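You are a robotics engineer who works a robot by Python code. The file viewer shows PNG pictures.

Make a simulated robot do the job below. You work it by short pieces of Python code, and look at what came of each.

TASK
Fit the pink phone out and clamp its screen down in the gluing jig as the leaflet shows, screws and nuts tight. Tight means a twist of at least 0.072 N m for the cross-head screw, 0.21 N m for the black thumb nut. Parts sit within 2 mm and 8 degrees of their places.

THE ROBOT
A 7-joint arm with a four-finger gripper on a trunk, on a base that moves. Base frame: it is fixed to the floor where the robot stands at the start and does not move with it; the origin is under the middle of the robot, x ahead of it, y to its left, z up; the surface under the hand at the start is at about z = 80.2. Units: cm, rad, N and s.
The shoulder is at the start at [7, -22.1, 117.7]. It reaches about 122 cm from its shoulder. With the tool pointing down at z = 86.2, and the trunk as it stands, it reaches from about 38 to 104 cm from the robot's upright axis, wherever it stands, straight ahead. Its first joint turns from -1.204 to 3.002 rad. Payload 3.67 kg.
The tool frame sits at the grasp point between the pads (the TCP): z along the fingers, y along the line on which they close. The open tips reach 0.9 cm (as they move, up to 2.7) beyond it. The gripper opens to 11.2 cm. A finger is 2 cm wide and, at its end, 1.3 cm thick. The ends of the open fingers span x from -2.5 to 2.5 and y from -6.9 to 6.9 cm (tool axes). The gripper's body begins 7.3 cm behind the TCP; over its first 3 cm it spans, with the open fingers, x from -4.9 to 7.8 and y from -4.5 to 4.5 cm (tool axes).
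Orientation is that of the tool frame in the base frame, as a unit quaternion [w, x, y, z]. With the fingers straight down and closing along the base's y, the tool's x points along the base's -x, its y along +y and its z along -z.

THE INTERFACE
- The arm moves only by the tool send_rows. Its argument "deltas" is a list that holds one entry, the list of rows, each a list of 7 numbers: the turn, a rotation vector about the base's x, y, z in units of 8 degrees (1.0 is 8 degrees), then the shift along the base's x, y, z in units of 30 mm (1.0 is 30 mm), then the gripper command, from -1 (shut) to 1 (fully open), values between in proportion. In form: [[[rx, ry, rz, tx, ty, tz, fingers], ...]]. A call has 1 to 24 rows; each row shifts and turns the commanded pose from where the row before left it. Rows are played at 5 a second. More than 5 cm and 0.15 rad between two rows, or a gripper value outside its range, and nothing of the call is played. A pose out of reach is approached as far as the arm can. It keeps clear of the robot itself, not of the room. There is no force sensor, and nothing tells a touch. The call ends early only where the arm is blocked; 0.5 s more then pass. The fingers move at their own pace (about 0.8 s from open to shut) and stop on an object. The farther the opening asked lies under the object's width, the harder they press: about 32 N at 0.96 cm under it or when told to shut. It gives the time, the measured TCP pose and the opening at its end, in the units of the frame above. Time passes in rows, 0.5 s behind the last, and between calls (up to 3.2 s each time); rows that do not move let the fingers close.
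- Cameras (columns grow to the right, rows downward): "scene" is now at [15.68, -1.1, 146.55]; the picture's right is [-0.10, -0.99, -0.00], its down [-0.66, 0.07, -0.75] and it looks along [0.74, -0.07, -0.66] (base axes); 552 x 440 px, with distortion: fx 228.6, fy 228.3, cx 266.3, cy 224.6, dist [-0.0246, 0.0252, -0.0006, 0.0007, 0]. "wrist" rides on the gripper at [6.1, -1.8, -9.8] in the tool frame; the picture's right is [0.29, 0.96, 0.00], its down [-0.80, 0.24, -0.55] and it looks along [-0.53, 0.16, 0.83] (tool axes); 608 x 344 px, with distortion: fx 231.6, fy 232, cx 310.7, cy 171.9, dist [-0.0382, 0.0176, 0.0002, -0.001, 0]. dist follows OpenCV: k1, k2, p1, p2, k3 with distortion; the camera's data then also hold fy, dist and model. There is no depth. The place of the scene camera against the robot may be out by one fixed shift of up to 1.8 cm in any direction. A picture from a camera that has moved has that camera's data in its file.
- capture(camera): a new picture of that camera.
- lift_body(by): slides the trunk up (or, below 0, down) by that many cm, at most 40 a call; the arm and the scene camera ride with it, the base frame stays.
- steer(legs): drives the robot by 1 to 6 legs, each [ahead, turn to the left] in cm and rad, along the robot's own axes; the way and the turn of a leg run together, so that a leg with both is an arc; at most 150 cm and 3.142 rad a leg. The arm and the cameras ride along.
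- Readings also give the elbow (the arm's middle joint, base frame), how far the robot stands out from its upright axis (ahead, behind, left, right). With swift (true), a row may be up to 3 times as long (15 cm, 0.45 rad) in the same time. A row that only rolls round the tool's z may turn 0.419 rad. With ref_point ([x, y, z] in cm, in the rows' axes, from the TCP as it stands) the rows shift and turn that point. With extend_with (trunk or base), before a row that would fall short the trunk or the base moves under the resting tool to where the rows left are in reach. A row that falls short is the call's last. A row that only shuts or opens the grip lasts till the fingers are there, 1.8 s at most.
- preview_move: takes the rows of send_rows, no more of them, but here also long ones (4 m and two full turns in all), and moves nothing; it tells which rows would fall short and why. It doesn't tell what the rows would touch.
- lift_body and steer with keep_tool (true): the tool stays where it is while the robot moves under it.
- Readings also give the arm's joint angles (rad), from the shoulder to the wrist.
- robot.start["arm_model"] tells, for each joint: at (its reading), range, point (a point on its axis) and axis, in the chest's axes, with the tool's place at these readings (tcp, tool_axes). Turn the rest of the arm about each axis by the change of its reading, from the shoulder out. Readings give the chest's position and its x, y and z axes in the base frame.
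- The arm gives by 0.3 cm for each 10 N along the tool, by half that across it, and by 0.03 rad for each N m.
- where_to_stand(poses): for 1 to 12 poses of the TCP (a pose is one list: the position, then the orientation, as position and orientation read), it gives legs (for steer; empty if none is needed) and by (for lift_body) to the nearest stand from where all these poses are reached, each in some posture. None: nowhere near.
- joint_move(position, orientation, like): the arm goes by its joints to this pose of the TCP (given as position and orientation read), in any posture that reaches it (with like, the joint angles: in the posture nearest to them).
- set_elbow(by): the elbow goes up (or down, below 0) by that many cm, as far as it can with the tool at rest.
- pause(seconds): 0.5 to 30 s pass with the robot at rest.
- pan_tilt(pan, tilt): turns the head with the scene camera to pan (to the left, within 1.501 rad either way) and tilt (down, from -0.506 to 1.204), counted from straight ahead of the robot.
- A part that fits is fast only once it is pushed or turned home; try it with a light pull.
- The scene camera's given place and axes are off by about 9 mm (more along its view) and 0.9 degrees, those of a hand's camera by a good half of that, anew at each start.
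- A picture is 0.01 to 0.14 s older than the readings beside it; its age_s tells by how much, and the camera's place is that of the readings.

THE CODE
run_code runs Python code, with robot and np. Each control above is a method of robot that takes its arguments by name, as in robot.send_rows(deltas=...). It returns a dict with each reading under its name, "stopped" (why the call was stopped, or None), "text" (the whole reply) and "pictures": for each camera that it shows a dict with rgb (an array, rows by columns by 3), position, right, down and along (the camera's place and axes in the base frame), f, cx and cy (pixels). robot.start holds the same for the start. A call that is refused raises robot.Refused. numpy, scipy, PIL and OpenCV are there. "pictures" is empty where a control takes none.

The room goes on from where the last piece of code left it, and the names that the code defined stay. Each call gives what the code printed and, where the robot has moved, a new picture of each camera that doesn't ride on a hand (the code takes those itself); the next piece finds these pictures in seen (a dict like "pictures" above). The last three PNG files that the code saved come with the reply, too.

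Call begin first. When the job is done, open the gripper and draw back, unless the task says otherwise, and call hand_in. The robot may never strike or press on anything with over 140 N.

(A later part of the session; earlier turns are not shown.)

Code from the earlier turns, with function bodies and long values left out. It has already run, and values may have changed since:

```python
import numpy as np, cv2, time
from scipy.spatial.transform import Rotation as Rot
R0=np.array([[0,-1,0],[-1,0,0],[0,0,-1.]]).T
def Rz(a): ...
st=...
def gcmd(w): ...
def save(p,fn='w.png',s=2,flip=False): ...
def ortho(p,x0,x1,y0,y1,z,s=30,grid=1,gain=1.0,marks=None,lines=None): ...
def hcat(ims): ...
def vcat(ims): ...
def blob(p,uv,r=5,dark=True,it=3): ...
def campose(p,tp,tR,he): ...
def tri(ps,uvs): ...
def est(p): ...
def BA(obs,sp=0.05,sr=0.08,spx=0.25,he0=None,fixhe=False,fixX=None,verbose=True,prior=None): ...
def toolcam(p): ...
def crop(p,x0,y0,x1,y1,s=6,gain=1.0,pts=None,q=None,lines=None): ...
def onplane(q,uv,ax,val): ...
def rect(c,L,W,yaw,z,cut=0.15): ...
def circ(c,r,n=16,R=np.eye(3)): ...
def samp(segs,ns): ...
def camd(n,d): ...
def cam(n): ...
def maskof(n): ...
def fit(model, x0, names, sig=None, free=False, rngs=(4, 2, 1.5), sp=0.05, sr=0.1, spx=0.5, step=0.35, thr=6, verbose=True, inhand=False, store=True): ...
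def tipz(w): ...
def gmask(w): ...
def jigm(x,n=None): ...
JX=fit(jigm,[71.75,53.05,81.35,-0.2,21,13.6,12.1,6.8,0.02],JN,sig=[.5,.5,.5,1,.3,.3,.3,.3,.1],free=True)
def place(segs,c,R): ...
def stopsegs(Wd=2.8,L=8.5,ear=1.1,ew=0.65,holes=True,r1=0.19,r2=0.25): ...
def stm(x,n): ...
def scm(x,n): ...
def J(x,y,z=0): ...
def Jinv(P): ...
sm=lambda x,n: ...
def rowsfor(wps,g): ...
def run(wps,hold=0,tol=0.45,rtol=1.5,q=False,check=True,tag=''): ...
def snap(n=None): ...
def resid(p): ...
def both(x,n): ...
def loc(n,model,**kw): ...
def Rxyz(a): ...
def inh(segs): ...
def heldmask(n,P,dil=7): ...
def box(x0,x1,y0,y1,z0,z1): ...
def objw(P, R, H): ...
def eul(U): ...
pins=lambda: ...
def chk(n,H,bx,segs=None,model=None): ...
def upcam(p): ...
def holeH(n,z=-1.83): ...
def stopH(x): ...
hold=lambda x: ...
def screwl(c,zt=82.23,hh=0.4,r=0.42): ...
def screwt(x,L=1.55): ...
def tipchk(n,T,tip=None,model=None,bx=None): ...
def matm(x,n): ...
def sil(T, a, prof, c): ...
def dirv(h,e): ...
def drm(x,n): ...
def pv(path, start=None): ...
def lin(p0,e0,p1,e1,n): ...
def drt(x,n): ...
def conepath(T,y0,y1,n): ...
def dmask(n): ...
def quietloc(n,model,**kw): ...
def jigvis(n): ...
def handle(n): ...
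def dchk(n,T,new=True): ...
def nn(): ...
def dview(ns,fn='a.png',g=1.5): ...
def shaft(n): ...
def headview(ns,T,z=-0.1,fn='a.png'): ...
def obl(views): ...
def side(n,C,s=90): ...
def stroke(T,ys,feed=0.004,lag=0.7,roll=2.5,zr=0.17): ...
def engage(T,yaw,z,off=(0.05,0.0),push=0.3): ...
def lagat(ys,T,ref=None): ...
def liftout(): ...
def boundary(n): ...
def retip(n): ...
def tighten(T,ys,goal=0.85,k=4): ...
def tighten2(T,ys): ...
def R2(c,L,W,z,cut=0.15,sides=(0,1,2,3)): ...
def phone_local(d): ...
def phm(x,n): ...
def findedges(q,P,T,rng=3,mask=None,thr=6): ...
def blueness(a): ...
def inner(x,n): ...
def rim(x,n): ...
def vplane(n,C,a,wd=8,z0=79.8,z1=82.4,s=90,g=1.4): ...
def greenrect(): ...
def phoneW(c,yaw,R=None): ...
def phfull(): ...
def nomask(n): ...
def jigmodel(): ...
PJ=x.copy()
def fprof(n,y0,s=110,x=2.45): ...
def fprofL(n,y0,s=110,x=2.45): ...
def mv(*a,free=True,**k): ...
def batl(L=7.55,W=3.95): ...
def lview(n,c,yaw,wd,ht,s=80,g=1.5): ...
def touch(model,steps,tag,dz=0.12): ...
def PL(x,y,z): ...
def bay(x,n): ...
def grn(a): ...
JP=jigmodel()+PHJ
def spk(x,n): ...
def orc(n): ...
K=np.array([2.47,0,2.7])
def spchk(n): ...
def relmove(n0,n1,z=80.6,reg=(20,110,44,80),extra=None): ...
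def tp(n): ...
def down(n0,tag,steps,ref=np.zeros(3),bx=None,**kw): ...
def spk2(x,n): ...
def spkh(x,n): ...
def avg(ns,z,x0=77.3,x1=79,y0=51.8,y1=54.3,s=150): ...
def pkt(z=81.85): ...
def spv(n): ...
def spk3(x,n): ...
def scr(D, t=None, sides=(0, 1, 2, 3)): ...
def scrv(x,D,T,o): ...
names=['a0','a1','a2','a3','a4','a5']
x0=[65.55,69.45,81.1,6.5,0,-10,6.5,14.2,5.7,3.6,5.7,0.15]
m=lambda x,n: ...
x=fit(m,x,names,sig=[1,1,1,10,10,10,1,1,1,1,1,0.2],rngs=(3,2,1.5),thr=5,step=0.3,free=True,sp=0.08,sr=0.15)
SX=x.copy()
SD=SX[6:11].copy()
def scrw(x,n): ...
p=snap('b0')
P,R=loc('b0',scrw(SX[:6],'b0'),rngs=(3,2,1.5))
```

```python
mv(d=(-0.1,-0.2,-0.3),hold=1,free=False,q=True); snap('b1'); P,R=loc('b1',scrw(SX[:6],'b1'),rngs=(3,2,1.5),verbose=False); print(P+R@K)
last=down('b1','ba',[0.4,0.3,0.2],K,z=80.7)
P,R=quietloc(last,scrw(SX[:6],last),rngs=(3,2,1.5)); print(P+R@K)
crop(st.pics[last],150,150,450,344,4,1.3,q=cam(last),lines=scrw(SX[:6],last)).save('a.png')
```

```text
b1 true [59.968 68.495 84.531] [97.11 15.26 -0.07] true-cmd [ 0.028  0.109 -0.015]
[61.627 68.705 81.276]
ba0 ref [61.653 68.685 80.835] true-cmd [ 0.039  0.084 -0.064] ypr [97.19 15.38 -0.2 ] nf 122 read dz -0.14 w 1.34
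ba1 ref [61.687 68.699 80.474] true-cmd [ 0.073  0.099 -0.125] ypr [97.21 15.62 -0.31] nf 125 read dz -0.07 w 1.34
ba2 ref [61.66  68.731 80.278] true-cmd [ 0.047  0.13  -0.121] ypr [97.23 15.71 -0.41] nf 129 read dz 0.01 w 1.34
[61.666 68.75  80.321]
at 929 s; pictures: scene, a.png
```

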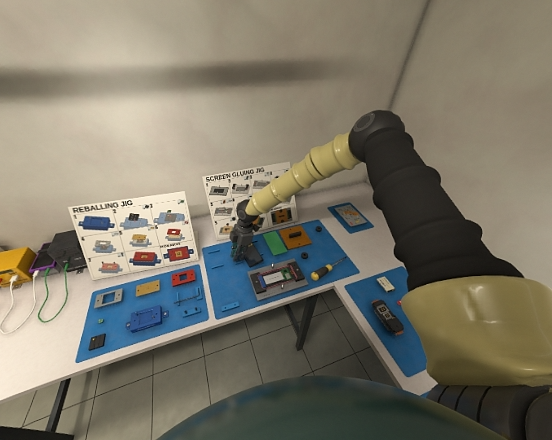

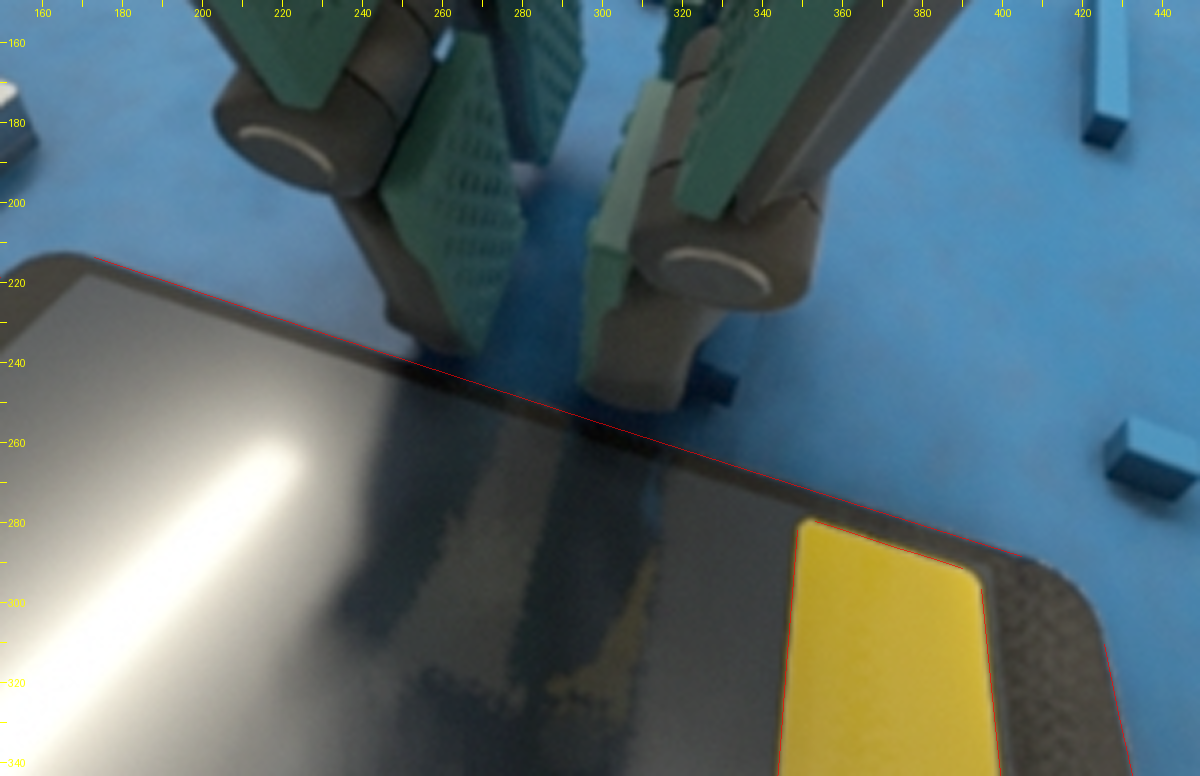

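```python
u=np.array([np.cos(np.radians(7.3)),np.sin(np.radians(7.3)),0])
def scfit(n,x0,**k):
    x=fit(scrw,x0,[n],sig=[1,1,0.3,10,3,5],rngs=k.pop('rngs',(8,4,2,1.5)),thr=5,step=0.3,**k); return x
mv(d=(0,0,-0.1),hold=1,free=False,q=True)
mv(d=u*1.2,v=0.15,hold=1,free=False); snap('b2')
x=scfit('b2',SX[:6]+np.r_[u*0.8,0,0,0])
crop(st.pics['b2'],100,150,500,344,4,1.3,q=cam('b2'),lines=scrw(x,'b2')).save('a.png')
```

```text
p [61.173 68.677 83.57 ] err [0.042 0.138 0.024] ypr [97.2 15.3  0. ] rerr [-0.08  0.31 -0.04] w 1.34 j [1.78 0.46 0.67 1.55 2.19 0.62 2.08] t 931.7 
fit [ 66.086  69.322  81.383   7.334  -0.11  -16.804] sd [0.01  0.009 0.009 0.097 0.141 0.176]
   b2 n 79 med 0.09
at 932 s; pictures: scene, a.png
```

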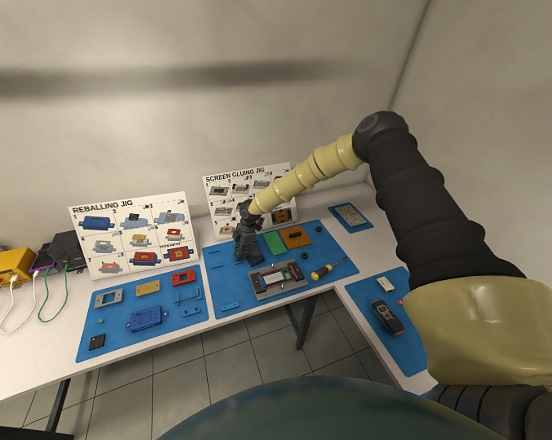

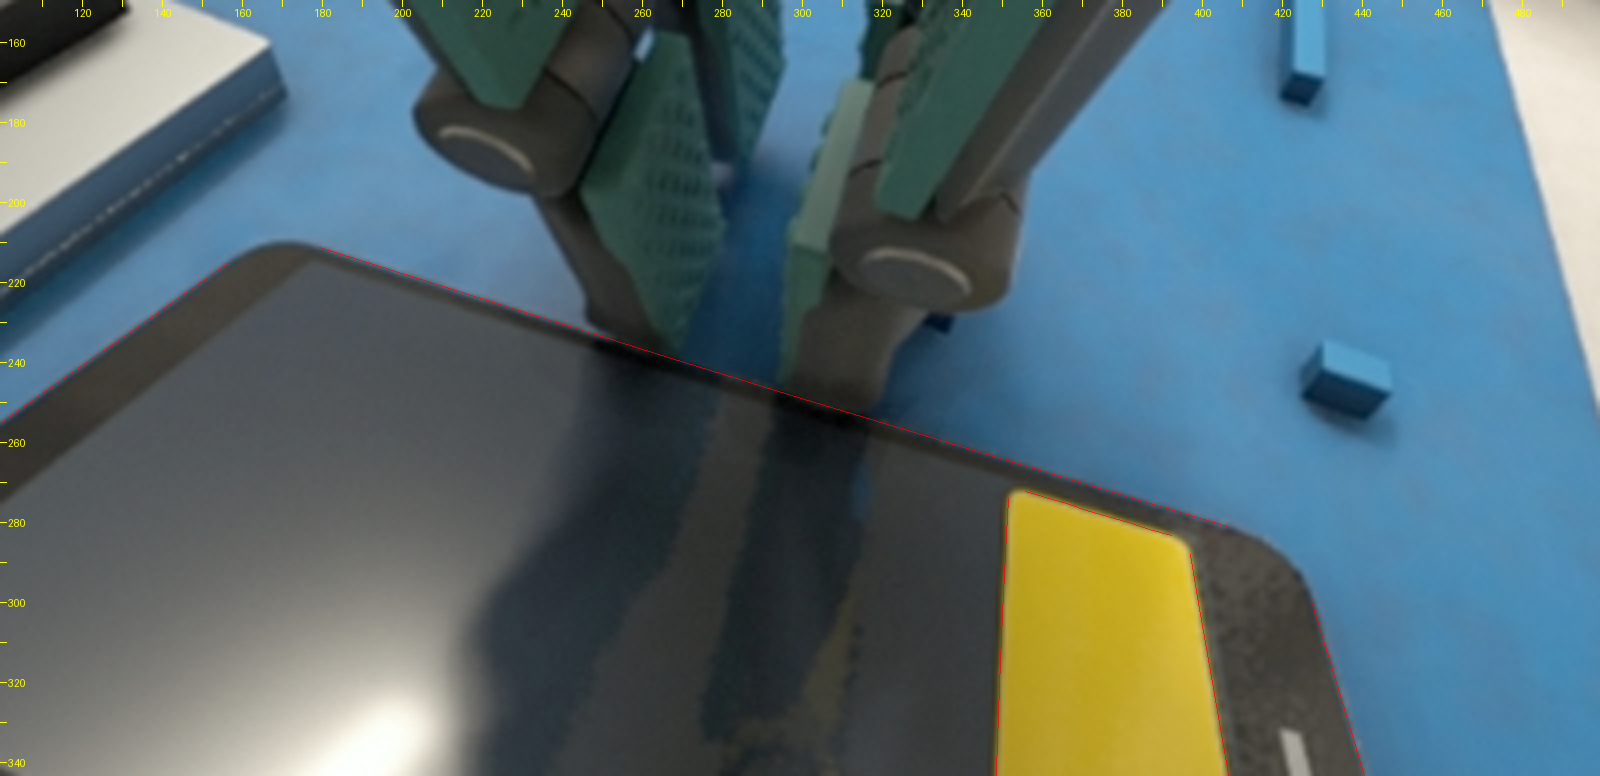

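```python
mv(d=np.array([0,0,0.35])-u*0.03,v=0.08,hold=1,free=False,q=True); snap('b3')
x3=scfit('b3',np.r_[x[:2],81.25,x[3],0,-9])
mv(d=np.array([0,0,0.3])-u*0.03,v=0.08,hold=1,free=False,q=True); snap('b4')
x4=scfit('b4',np.r_[x[:2],81.1,x[3],0,-1])
vcat([crop(st.pics[n],100,180,500,344,4,1.3,q=cam(n),lines=scrw(xx,n)) for n,xx in (('b3',x3),('b4',x4))]).save('a.png')
```

```text
fit [66.269 69.38  81.281  7.252 -1.11  -6.537] sd [0.015 0.011 0.01  0.111 0.161 0.297]
   b3 n 71 med 0.09 
fit [66.289 69.376 81.235  7.396 -0.374 -0.242] sd [0.014 0.012 0.011 0.12  0.186 0.316]
   b4 n 67 med 0.07
at 934 s; pictures: scene, a.png
```

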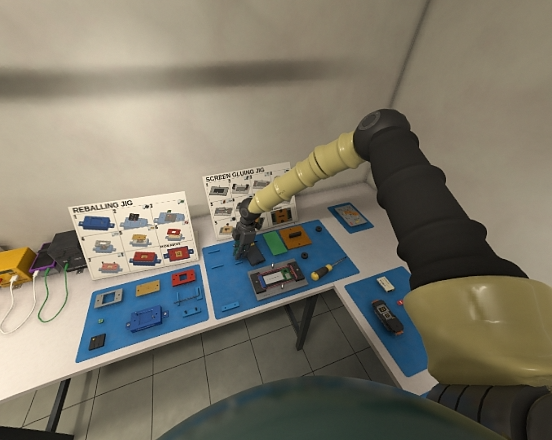

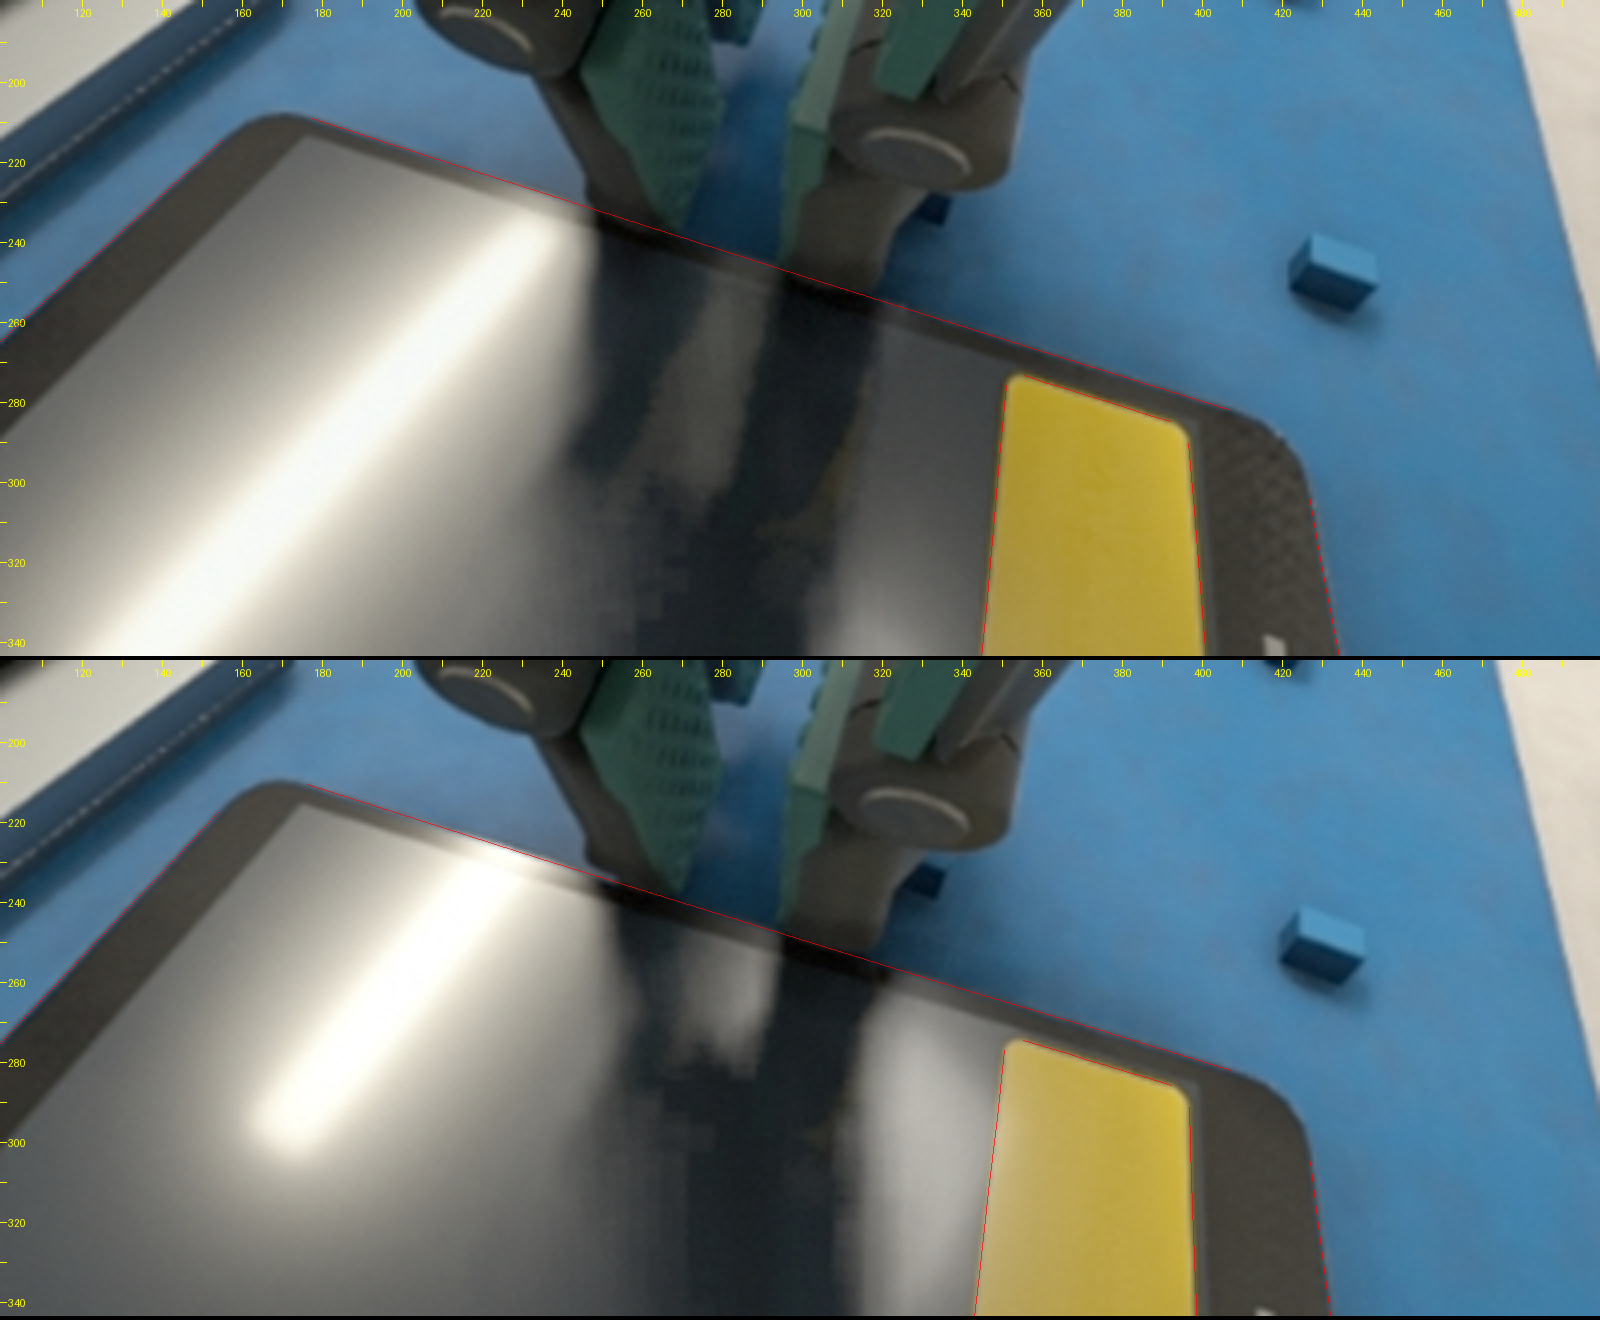

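```python
mv(d=np.array([0,0,-0.12])-u*0.05,hold=1,free=False,q=True)
mv(d=u*1.5,v=0.15,hold=1,free=False,q=True)
mv(d=-u*0.5,v=0.3,free=False,q=True); mv(d=(0,0,3),v=1.5,q=True)
mv((68,70,89),yaw=-262.7,tilt=0,w=11.2,hold=2,q=True); snap('c0')
mv((72,70,86.8),tilt=40,hold=1,q=True); snap('c1')
mv((68,69,91),tilt=0,q=True)
mv((66,70,90),yaw=-85,hold=1,q=True); snap('c2')
mv((63.5,70,86.5),tilt=40,hold=1,q=True); snap('c3')
mv((67,68,91),tilt=0,q=True)
mv((68,63,86.8),yaw=7,tilt=35,hold=1,q=True); snap('c4')
mv((68,67,90),tilt=0,hold=1,q=True); snap('c5')
names=['c0','c1','c2','c3','c4','c5']
x=fit(m,np.r_[67.65,69.55,81.22,7.3,0,0,SD,0.05],names,sig=[1,1,1,10,10,10,1,1,1,1,1,0.2],rngs=(5,3,2,1.5),thr=5,step=0.3,free=True,sp=0.08,sr=0.15)
SX2=x.copy()
vcat([hcat([crop(st.pics[n],150,140,450,344,2,1.4,q=cam(n),lines=m(x,n)) for n in ns]) for ns in (names[:3],names[3:])]).save('a.png')
```

```text
fit [67.681 69.494 81.262  7.238  0.048 -0.094  6.714 14.143  5.892  3.613  5.746  0.033] sd [0.034 0.035 0.05  0.073 0.094 0.099 0.02  0.039 0.022 0.012 0.017 0.013]
   c0 n 160 med 0.11 [-0.012 -0.007  0.005 -0.024  0.046  0.126]
   c1 n 157 med 0.08 [ 0.022  0.014  0.008 -0.029  0.001 -0.043]
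   c2 n 152 med 0.07 [ 0.031  0.02  -0.004 -0.015 -0.005 -0.133]
   c3 n 151 med 0.09 [-0.03  -0.051 -0.037 -0.044 -0.081 -0.014]
   c4 n 161 med 0.12 [-0.058  0.036  0.034  0.038  0.06  -0.013]
   c5 n 139 med 0.11 [ 0.047 -0.012 -0.004  0.091 -0.022  0.078]
at 956 s; pictures: scene, a.png
```

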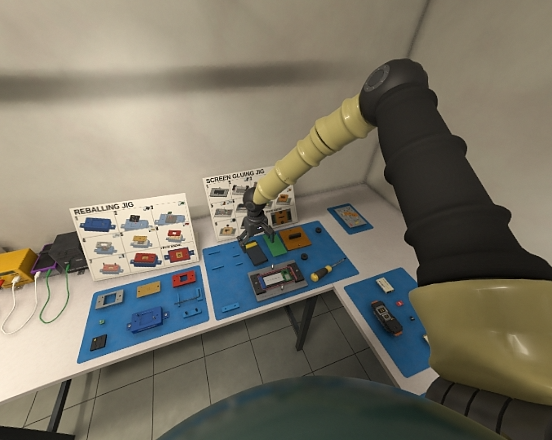

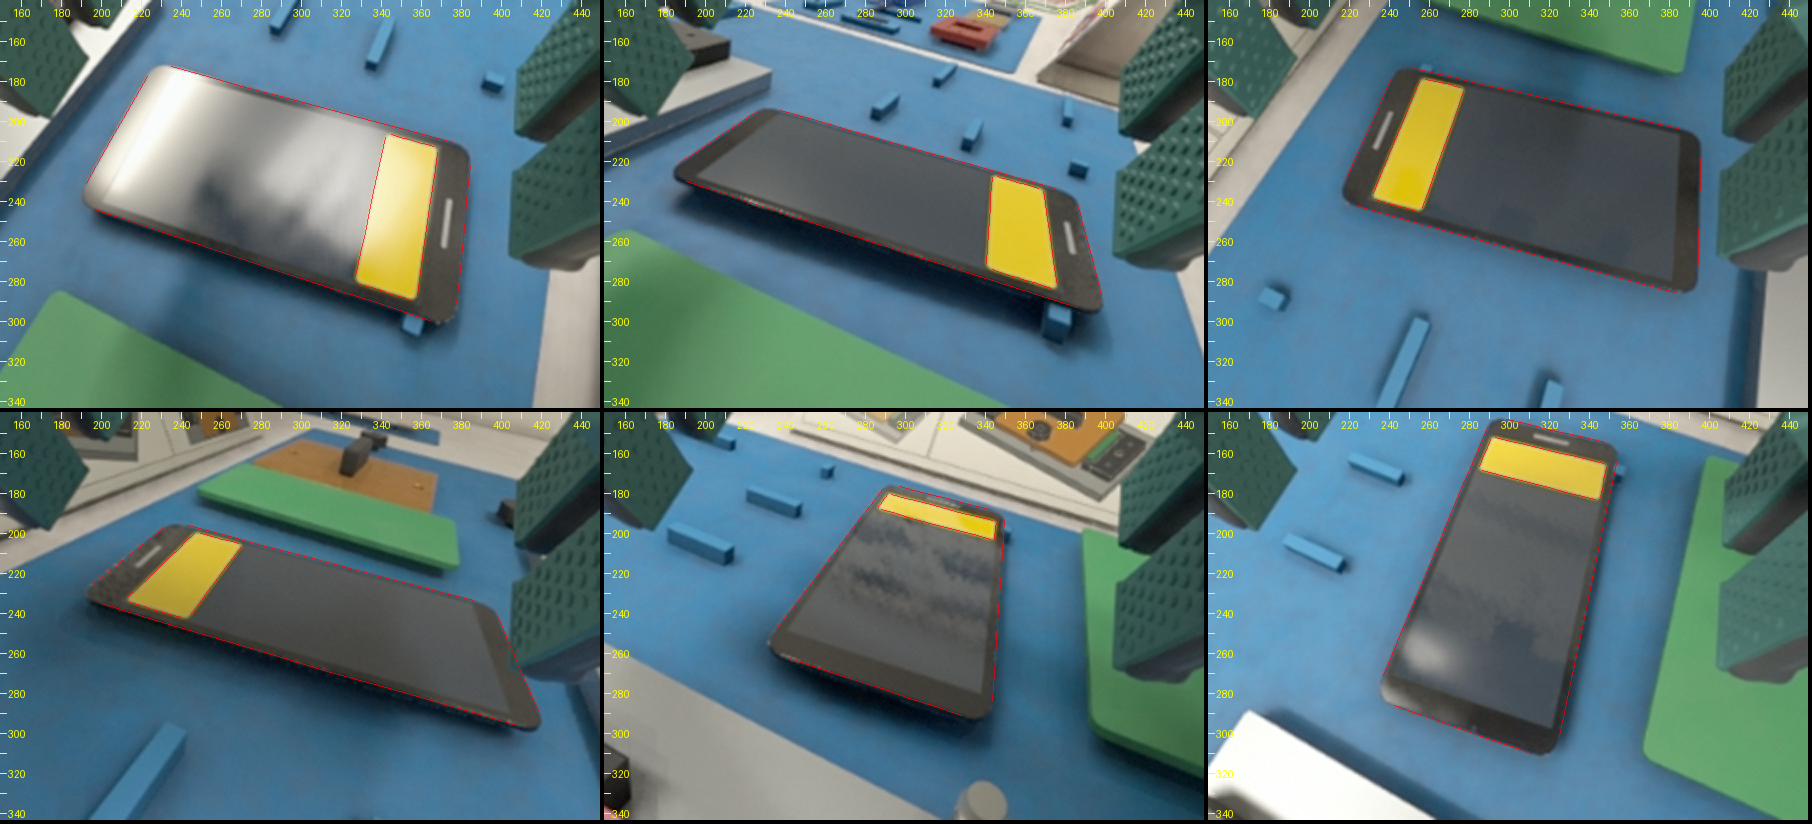

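```python
SD=(SX[6:11]+SX2[6:11])/2; SC=np.r_[SX2[:2],81.25,SX2[3],0,0]
G=SC[:3]+Rz(SC[3])@np.array([0,-3.3,0])
mv((G[0],G[1],86),yaw=SC[3],tilt=0,w=7.6,hold=2,q=True)
mv((G[0],G[1],84.2),hold=2,v=1,q=True); snap('d0'); P,R=loc('d0',scrw(SC,'d0'),rngs=(3,2,1.5)); print(P-G)
vcat([crop(st.pics['d0'],100,100,500,344,3,1.3,q=cam('d0'),lines=scrw(SC,'d0')),hcat([crop(st.pics['c1'],345,270,410,315,9,1.7),crop(st.pics['c3'],370,270,435,315,9,1.7)])]).save('a.png')
```

```text
d0 n 101 med 0.12 [ 0.036 -0.009 -0.037 -0.046 -0.005  0.16 ]
d0 true [68.209 66.225 84.187] [7.4  0.23 0.04] true-cmd [ 0.092  0.    -0.025]
[0.112 0.004 2.937]
at 958 s; pictures: scene, a.png
```

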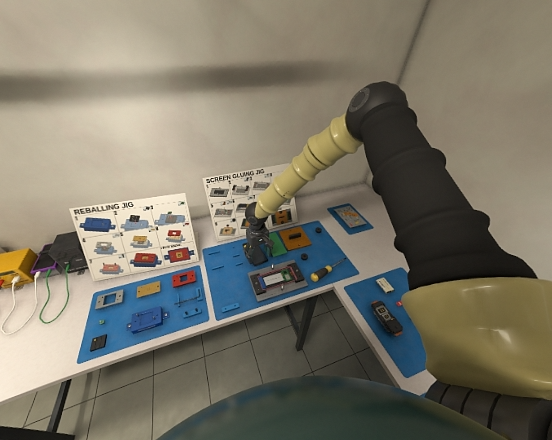

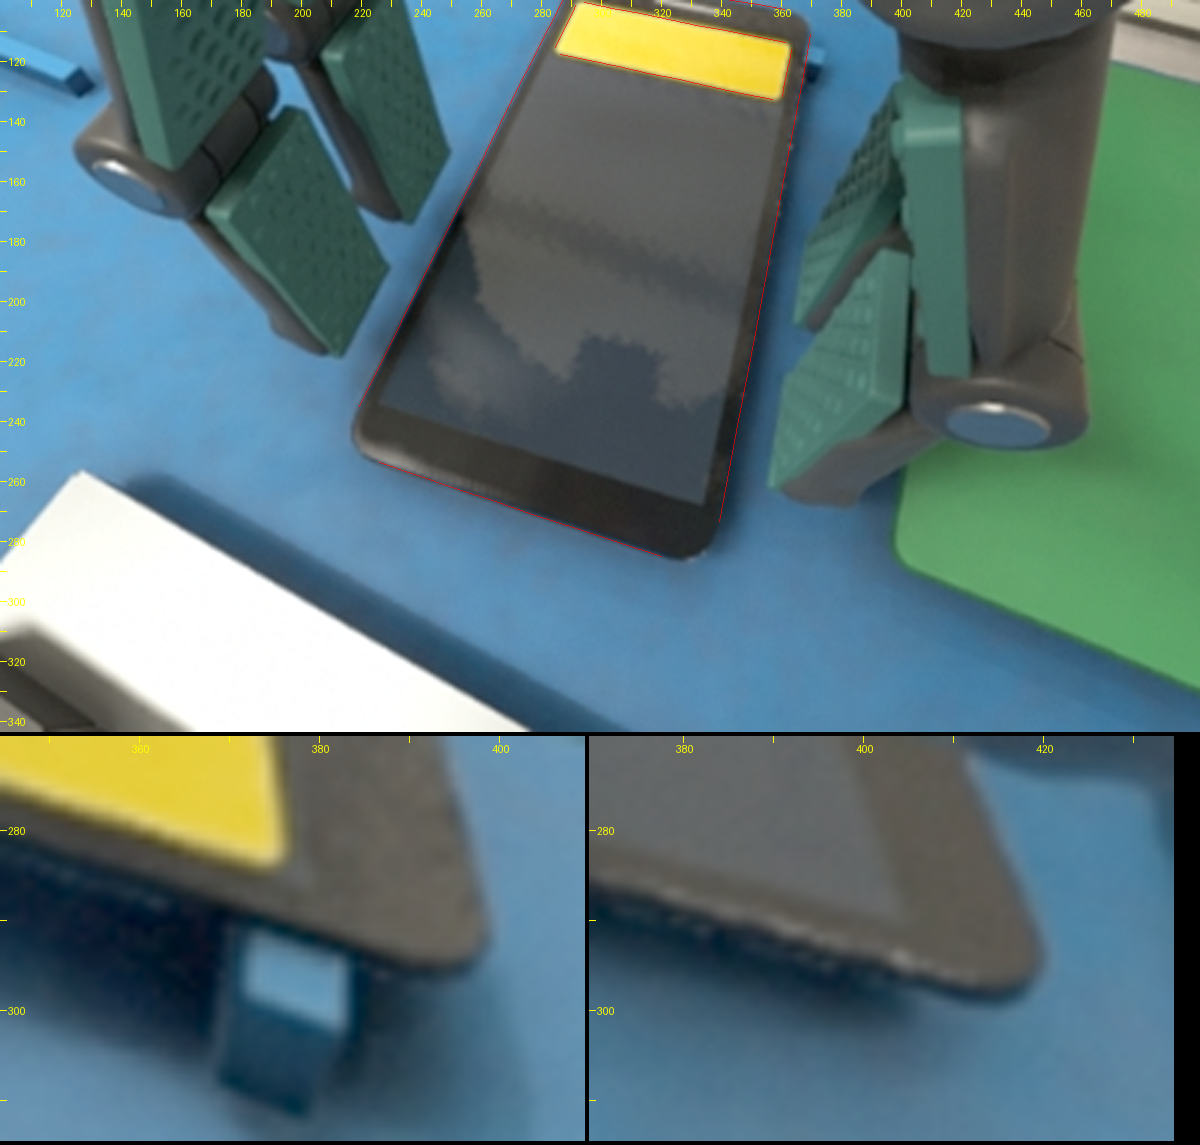

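```python
T=np.array([G[0],G[1],83.08])
mv(d=T-P+[0,0,0.2],yaw=st.e[0]-0.15,tilt=-0.2,hold=2,v=0.5,free=False,q=True); snap('d1'); P,R=loc('d1',scrw(SC,'d1'),rngs=(3,2,1.5),verbose=False)
mv(d=T-P,hold=2,v=0.5,free=False,q=True); snap('d2'); P,R=loc('d2',scrw(SC,'d2'),rngs=(3,2,1.5),verbose=False); print(P-T)
mv(w=7.0,hold=2,free=False); snap('d3'); P,R=loc('d3',scrw(SC,'d3'),rngs=(3,2,1.5),verbose=False); print(P-T)
mv(w=6.3,hold=3,free=False); snap('d4'); P,R=loc('d4',scrw(SC,'d4'),rngs=(3,2,1.5),verbose=False); print(P-T)
mv(d=(0,0,0.4),v=0.2,hold=2,free=False); snap('d5')
vcat([crop(st.pics[n],170,130,420,300,5,1.3) for n in ('d4','d5')]).save('a.png')
```

```text
d1 true [68.094 66.21  83.29 ] [ 7.37  0.32 -0.11] true-cmd [ 0.089 -0.01  -0.015]
d2 true [68.055 66.157 83.089] [ 7.39  0.33 -0.04] true-cmd [ 0.047 -0.074 -0.006]
[-0.042 -0.064  0.009]
 p [68.104 66.158 83.04 ] err [ 0.096 -0.073 -0.055] ypr [7.2 0.3 0. ] rerr [0.45 0.07 0.14] w 7.02 j [ 1.88  0.38  0.46  1.64  1.97  0.61 -2.38] t 960.2 
d3 true [68.072 66.176 83.056] [ 7.3   0.36 -0.05] true-cmd [ 0.064 -0.055 -0.04 ]
[-0.025 -0.045 -0.024]
 p [68.066 66.253 83.04 ] err [ 0.058  0.023 -0.055] ypr [ 7.1  0.2 -0.1] rerr [ 0.42 -0.04  0.03] w 6.79 j [ 1.88  0.37  0.46  1.64  1.98  0.61 -2.38] t 961.4 
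d4 true [68.067 66.2   83.055] [ 7.29  0.32 -0.1 ] true-cmd [ 0.059 -0.031 -0.04 ]
[-0.03  -0.021 -0.025]
 p [68.145 66.176 83.42 ] err [ 0.137 -0.055 -0.075] ypr [7.4 0.4 0.1] rerr [0.59 0.15 0.29] w 6.79 j [ 1.89  0.37  0.46  1.64  1.99  0.61 -2.39] t 962.3
at 962 s; pictures: scene, a.png
```

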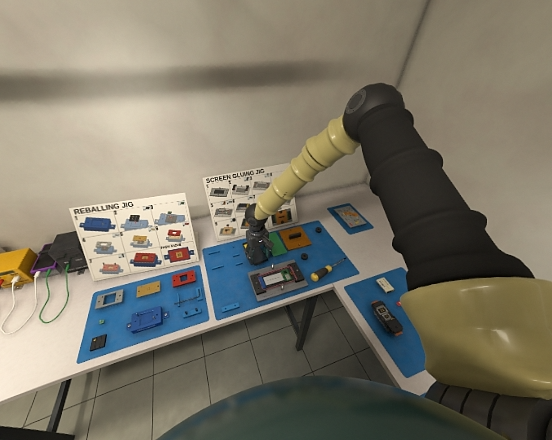

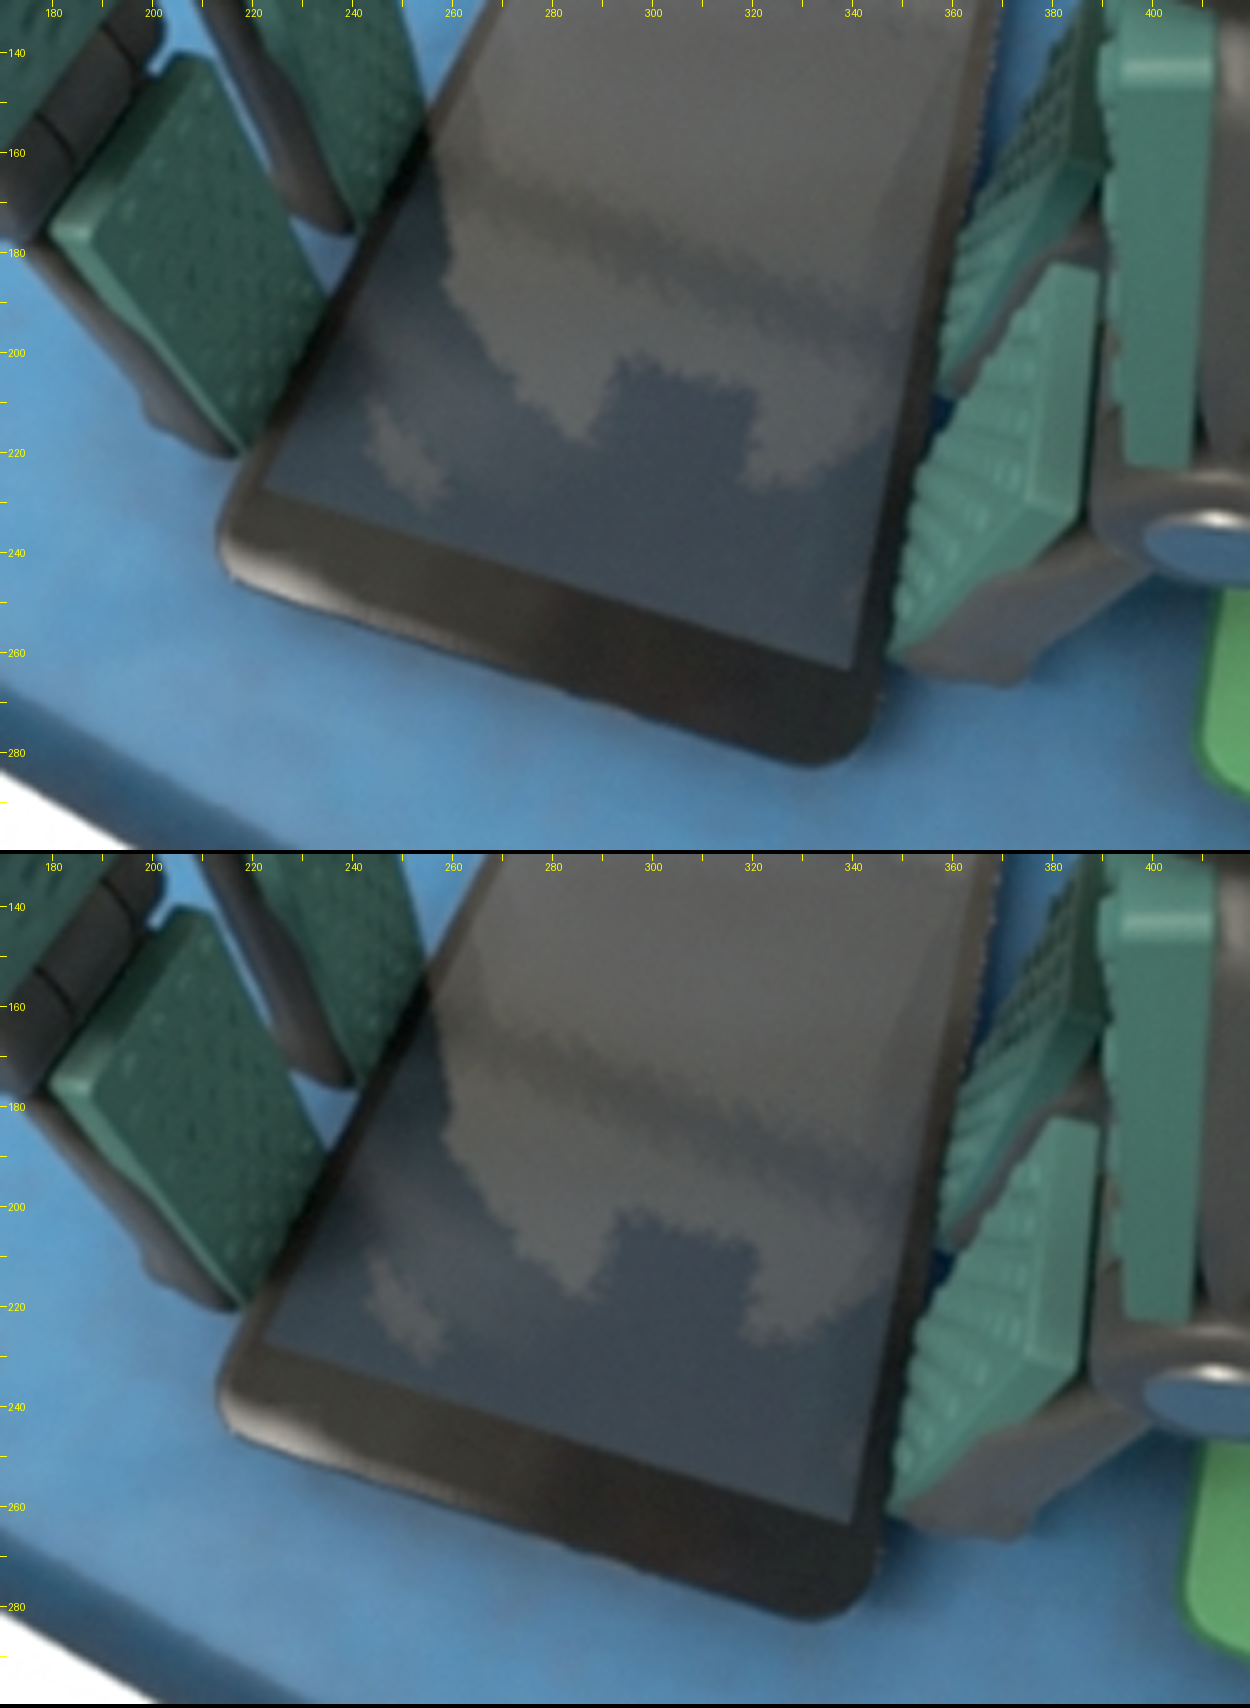

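```python
mv(d=(0,0,1.5),v=0.5,hold=1,q=True); snap('d6')
def scrh(x,n): return place(scrv(x,SD,0.05,upcam(st.pics[n])['position']),(0,0,0),R0.T)
P,R=tp('d4'); U=R@R0.T; H0=np.r_[U.T@(SC[:3]-P),Rot.from_matrix(U.T@Rxyz(SC[3:])).as_euler('ZXY',degrees=True)]; print(H0)
for n in ('d4','d5','d6'): HS=fit(scrh,H0,[n],sig=[1,1,1,5,5,5],inhand=True,rngs=(2,1.5),thr=4,step=0.25)
mv(d=(0,0,4),v=1.2,q=True)
refS=R0.T@HS[:3]
mv(J(0,0,6.0),yaw=-90+JX[3],ref=refS,v=1.5,wv=6,hold=2); snap('d7')
HS2=fit(scrh,HS,['d7'],sig=[1,1,1,5,5,5],inhand=True,rngs=(2,1.5),thr=4,step=0.25)
save(st.pics['d7'],'w.png',2,True)
```

```text
[ 0.033  3.307 -1.824 -0.056 -0.32   0.101]
fit [ 0.067  3.285 -1.766  0.101 -0.772  0.445] sd [0.023 0.016 0.04  0.171 0.283 0.309]
   d4 n 112 med 0.10 
fit [ 0.068  3.288 -1.765  0.117 -0.809  0.478] sd [0.023 0.016 0.04  0.171 0.284 0.31 ]
   d5 n 112 med 0.10 
fit [ 0.071  3.287 -1.761  0.164 -0.84   0.482] sd [0.023 0.016 0.039 0.165 0.281 0.312]
   d6 n 112 med 0.10 
 p [68.447 53.059 89.08 ] err [-0.094 -0.052 -0.007] ypr [-89.9   0.2  -0.1] rerr [-0.05 -0.35  0.33] w 6.74 j [ 2.17  0.08  0.1   2.02  2.45  0.2  -0.89] t 968.7 
fit [ 0.068  3.279 -1.759  0.165 -0.796  0.485] sd [0.021 0.014 0.037 0.153 0.269 0.313]
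   d7 n 112 med 0.10
at 969 s; pictures: scene, w.png
```

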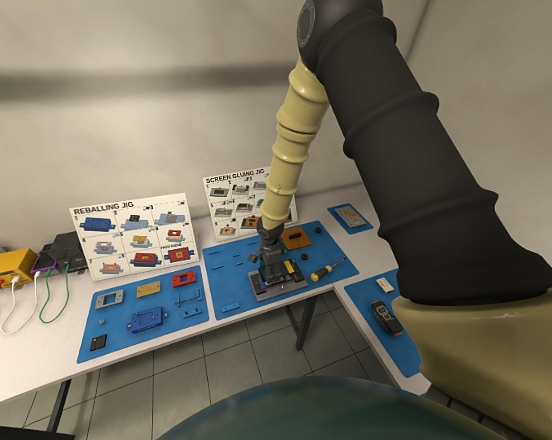

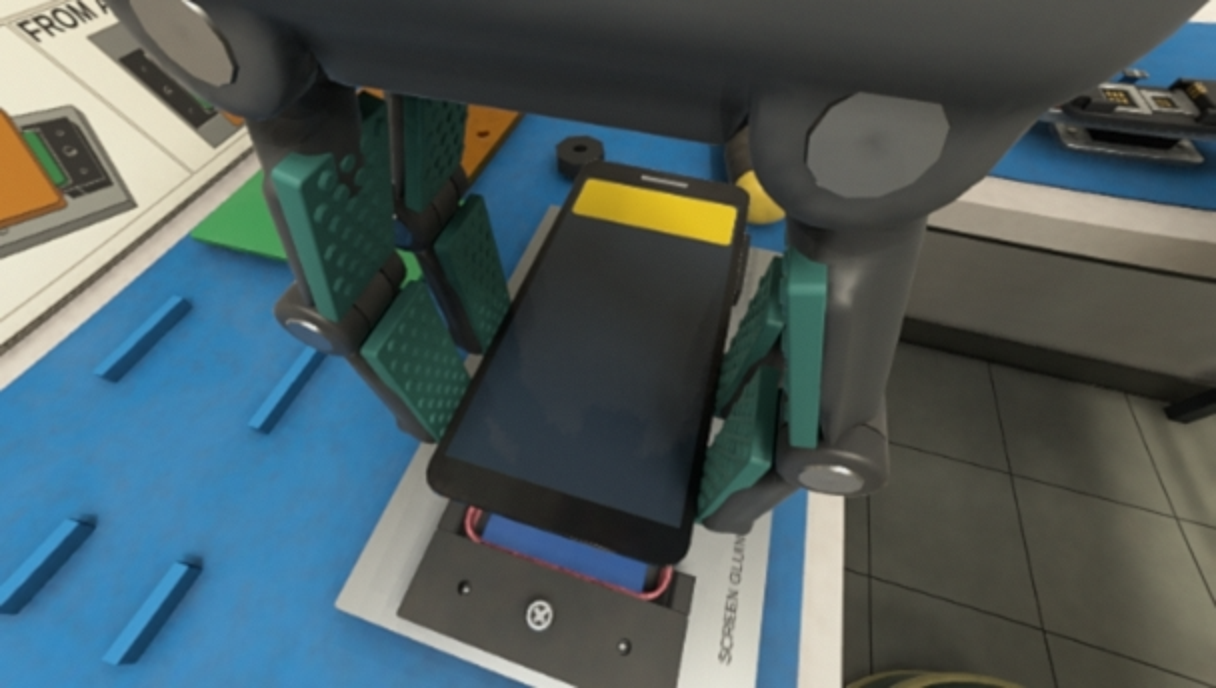

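```python
HS=fit(scrh,H0,['d6','d7'],sig=[1,1,0.01,5,0.08,0.08],inhand=True,rngs=(2,1.5),thr=4,step=0.25)
print(PJ, Jinv(PJ[:3]))
bxS=box(HS[0]-3.42,HS[0]+3.42,HS[1]-7.15,HS[1]+7.15,HS[2]-0.25,HS[2]); refS=R0.T@HS[:3]
def rimm(cut=0.8): return rect(PJ[:2],14.42,7.0,PJ[3]+90,PJ[2],cut)
def schk(n):
    snap(n); heldmask(n,bxS); P,R=loc(n,JP,verbose=False); U=R@R0.T; c=P+U@HS[:3]; e=Rot.from_matrix(U@Rxyz(HS[3:])).as_euler('ZXY',degrees=True)
    d=c-PJ[:3]; e=e-[PJ[3],0,0]; print('   rel phone',d,e.round(2),'w',st.w); return d,e
d,e=schk('d8')
mv(d=-d+[0,0,2.8],yaw=st.e[0]-e[0],tilt=st.e[1]-e[1],roll=st.e[2]-e[2],ref=refS,v=1,hold=2,free=False,q=True); d,e=schk('d9')
crop(st.pics['d9'],130,70,450,344,4,1.3,q=cam('d9'),lines=JP).save('a.png')
```

```text
fit [ 0.031  3.305 -1.821 -0.06  -0.35   0.12 ] sd [0.007 0.005 0.008 0.08  0.057 0.075]
   d6 n 111 med 0.13 
   d7 n 112 med 0.12 
[ 71.84   53.021  82.207 -90.093   0.598   0.28 ] [ 0.019 -0.009  0.892]
d8 true [68.451 53.079 89.152] [-89.9    0.09  -0.09] true-cmd [-0.071 -0.023  0.067]
   rel phone [-0.082  0.029  5.13 ] [ 0.13 -0.26  0.03] w 6.74
d9 true [68.517 53.126 86.823] [-90.2    0.31  -0.38] true-cmd [-0.079  0.046  0.082]
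   rel phone [-0.009  0.05   2.813] [-0.17 -0.04 -0.26] w 6.74
at 970 s; pictures: scene, a.png
```

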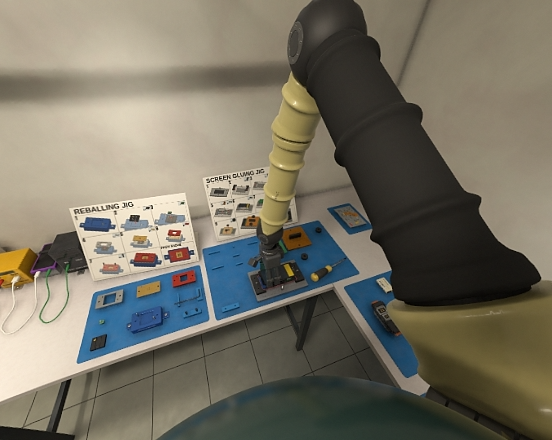

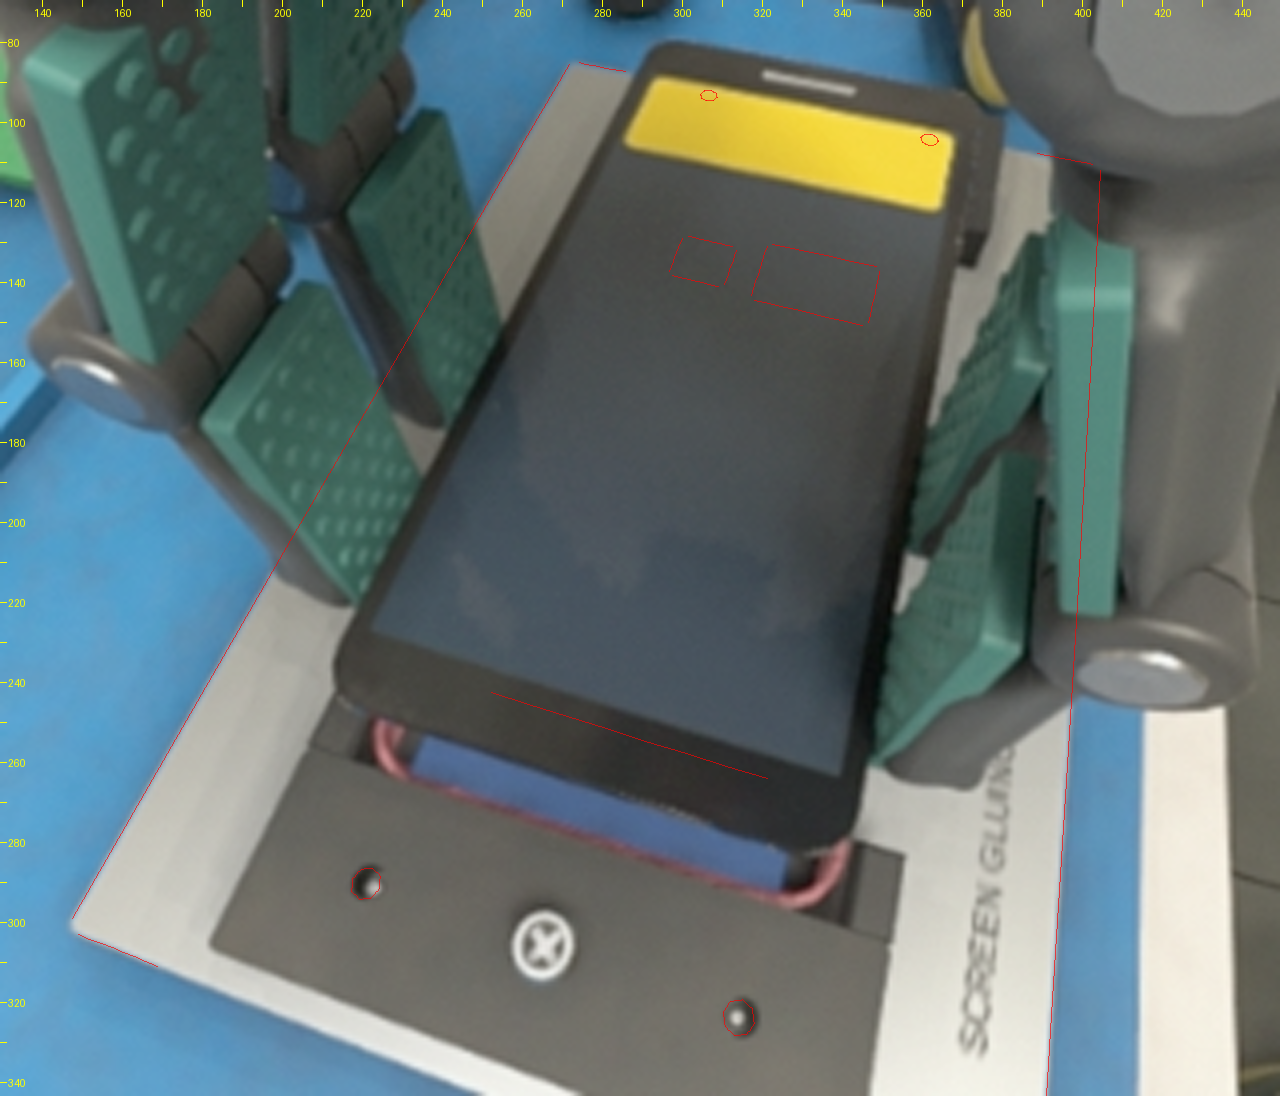

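```python
for i,z in enumerate([1.6,0.9,0.6]):
    g=0.7
    mv(d=np.r_[-g*d[:2],z-d[2]],yaw=st.e[0]-g*e[0]*0.7,tilt=st.e[1]-g*e[1]*0.7,roll=st.e[2]-g*e[2]*0.7,ref=refS,v=0.5,hold=2,free=False,q=True); n='e%d'%i; d,e=schk(n)
def dispm(d=None): return rect(PJ[:2],14.42,7.0,PJ[3]+90,PJ[2],0.8)
crop(st.pics[n],190,80,400,310,6,1.4).save('a.png')
```

```text
e0 true [68.483 53.041 85.604] [-90.16   0.26  -0.32] true-cmd [-0.118  0.004  0.078]
   rel phone [-0.045 -0.031  1.592] [-0.13 -0.09 -0.2 ] w 6.74
e1 true [68.58  53.083 84.867] [-90.25   0.5    0.08] true-cmd [-0.051  0.031  0.035]
   rel phone [0.06  0.018 0.868] [-0.21  0.15  0.2 ] w 6.74
e2 true [68.486 53.024 84.688] [-90.23   0.39   0.14] true-cmd [-0.105 -0.012  0.119]
   rel phone [-0.037 -0.037  0.682] [-0.19  0.04  0.26] w 6.74
at 973 s; pictures: scene, a.png
```

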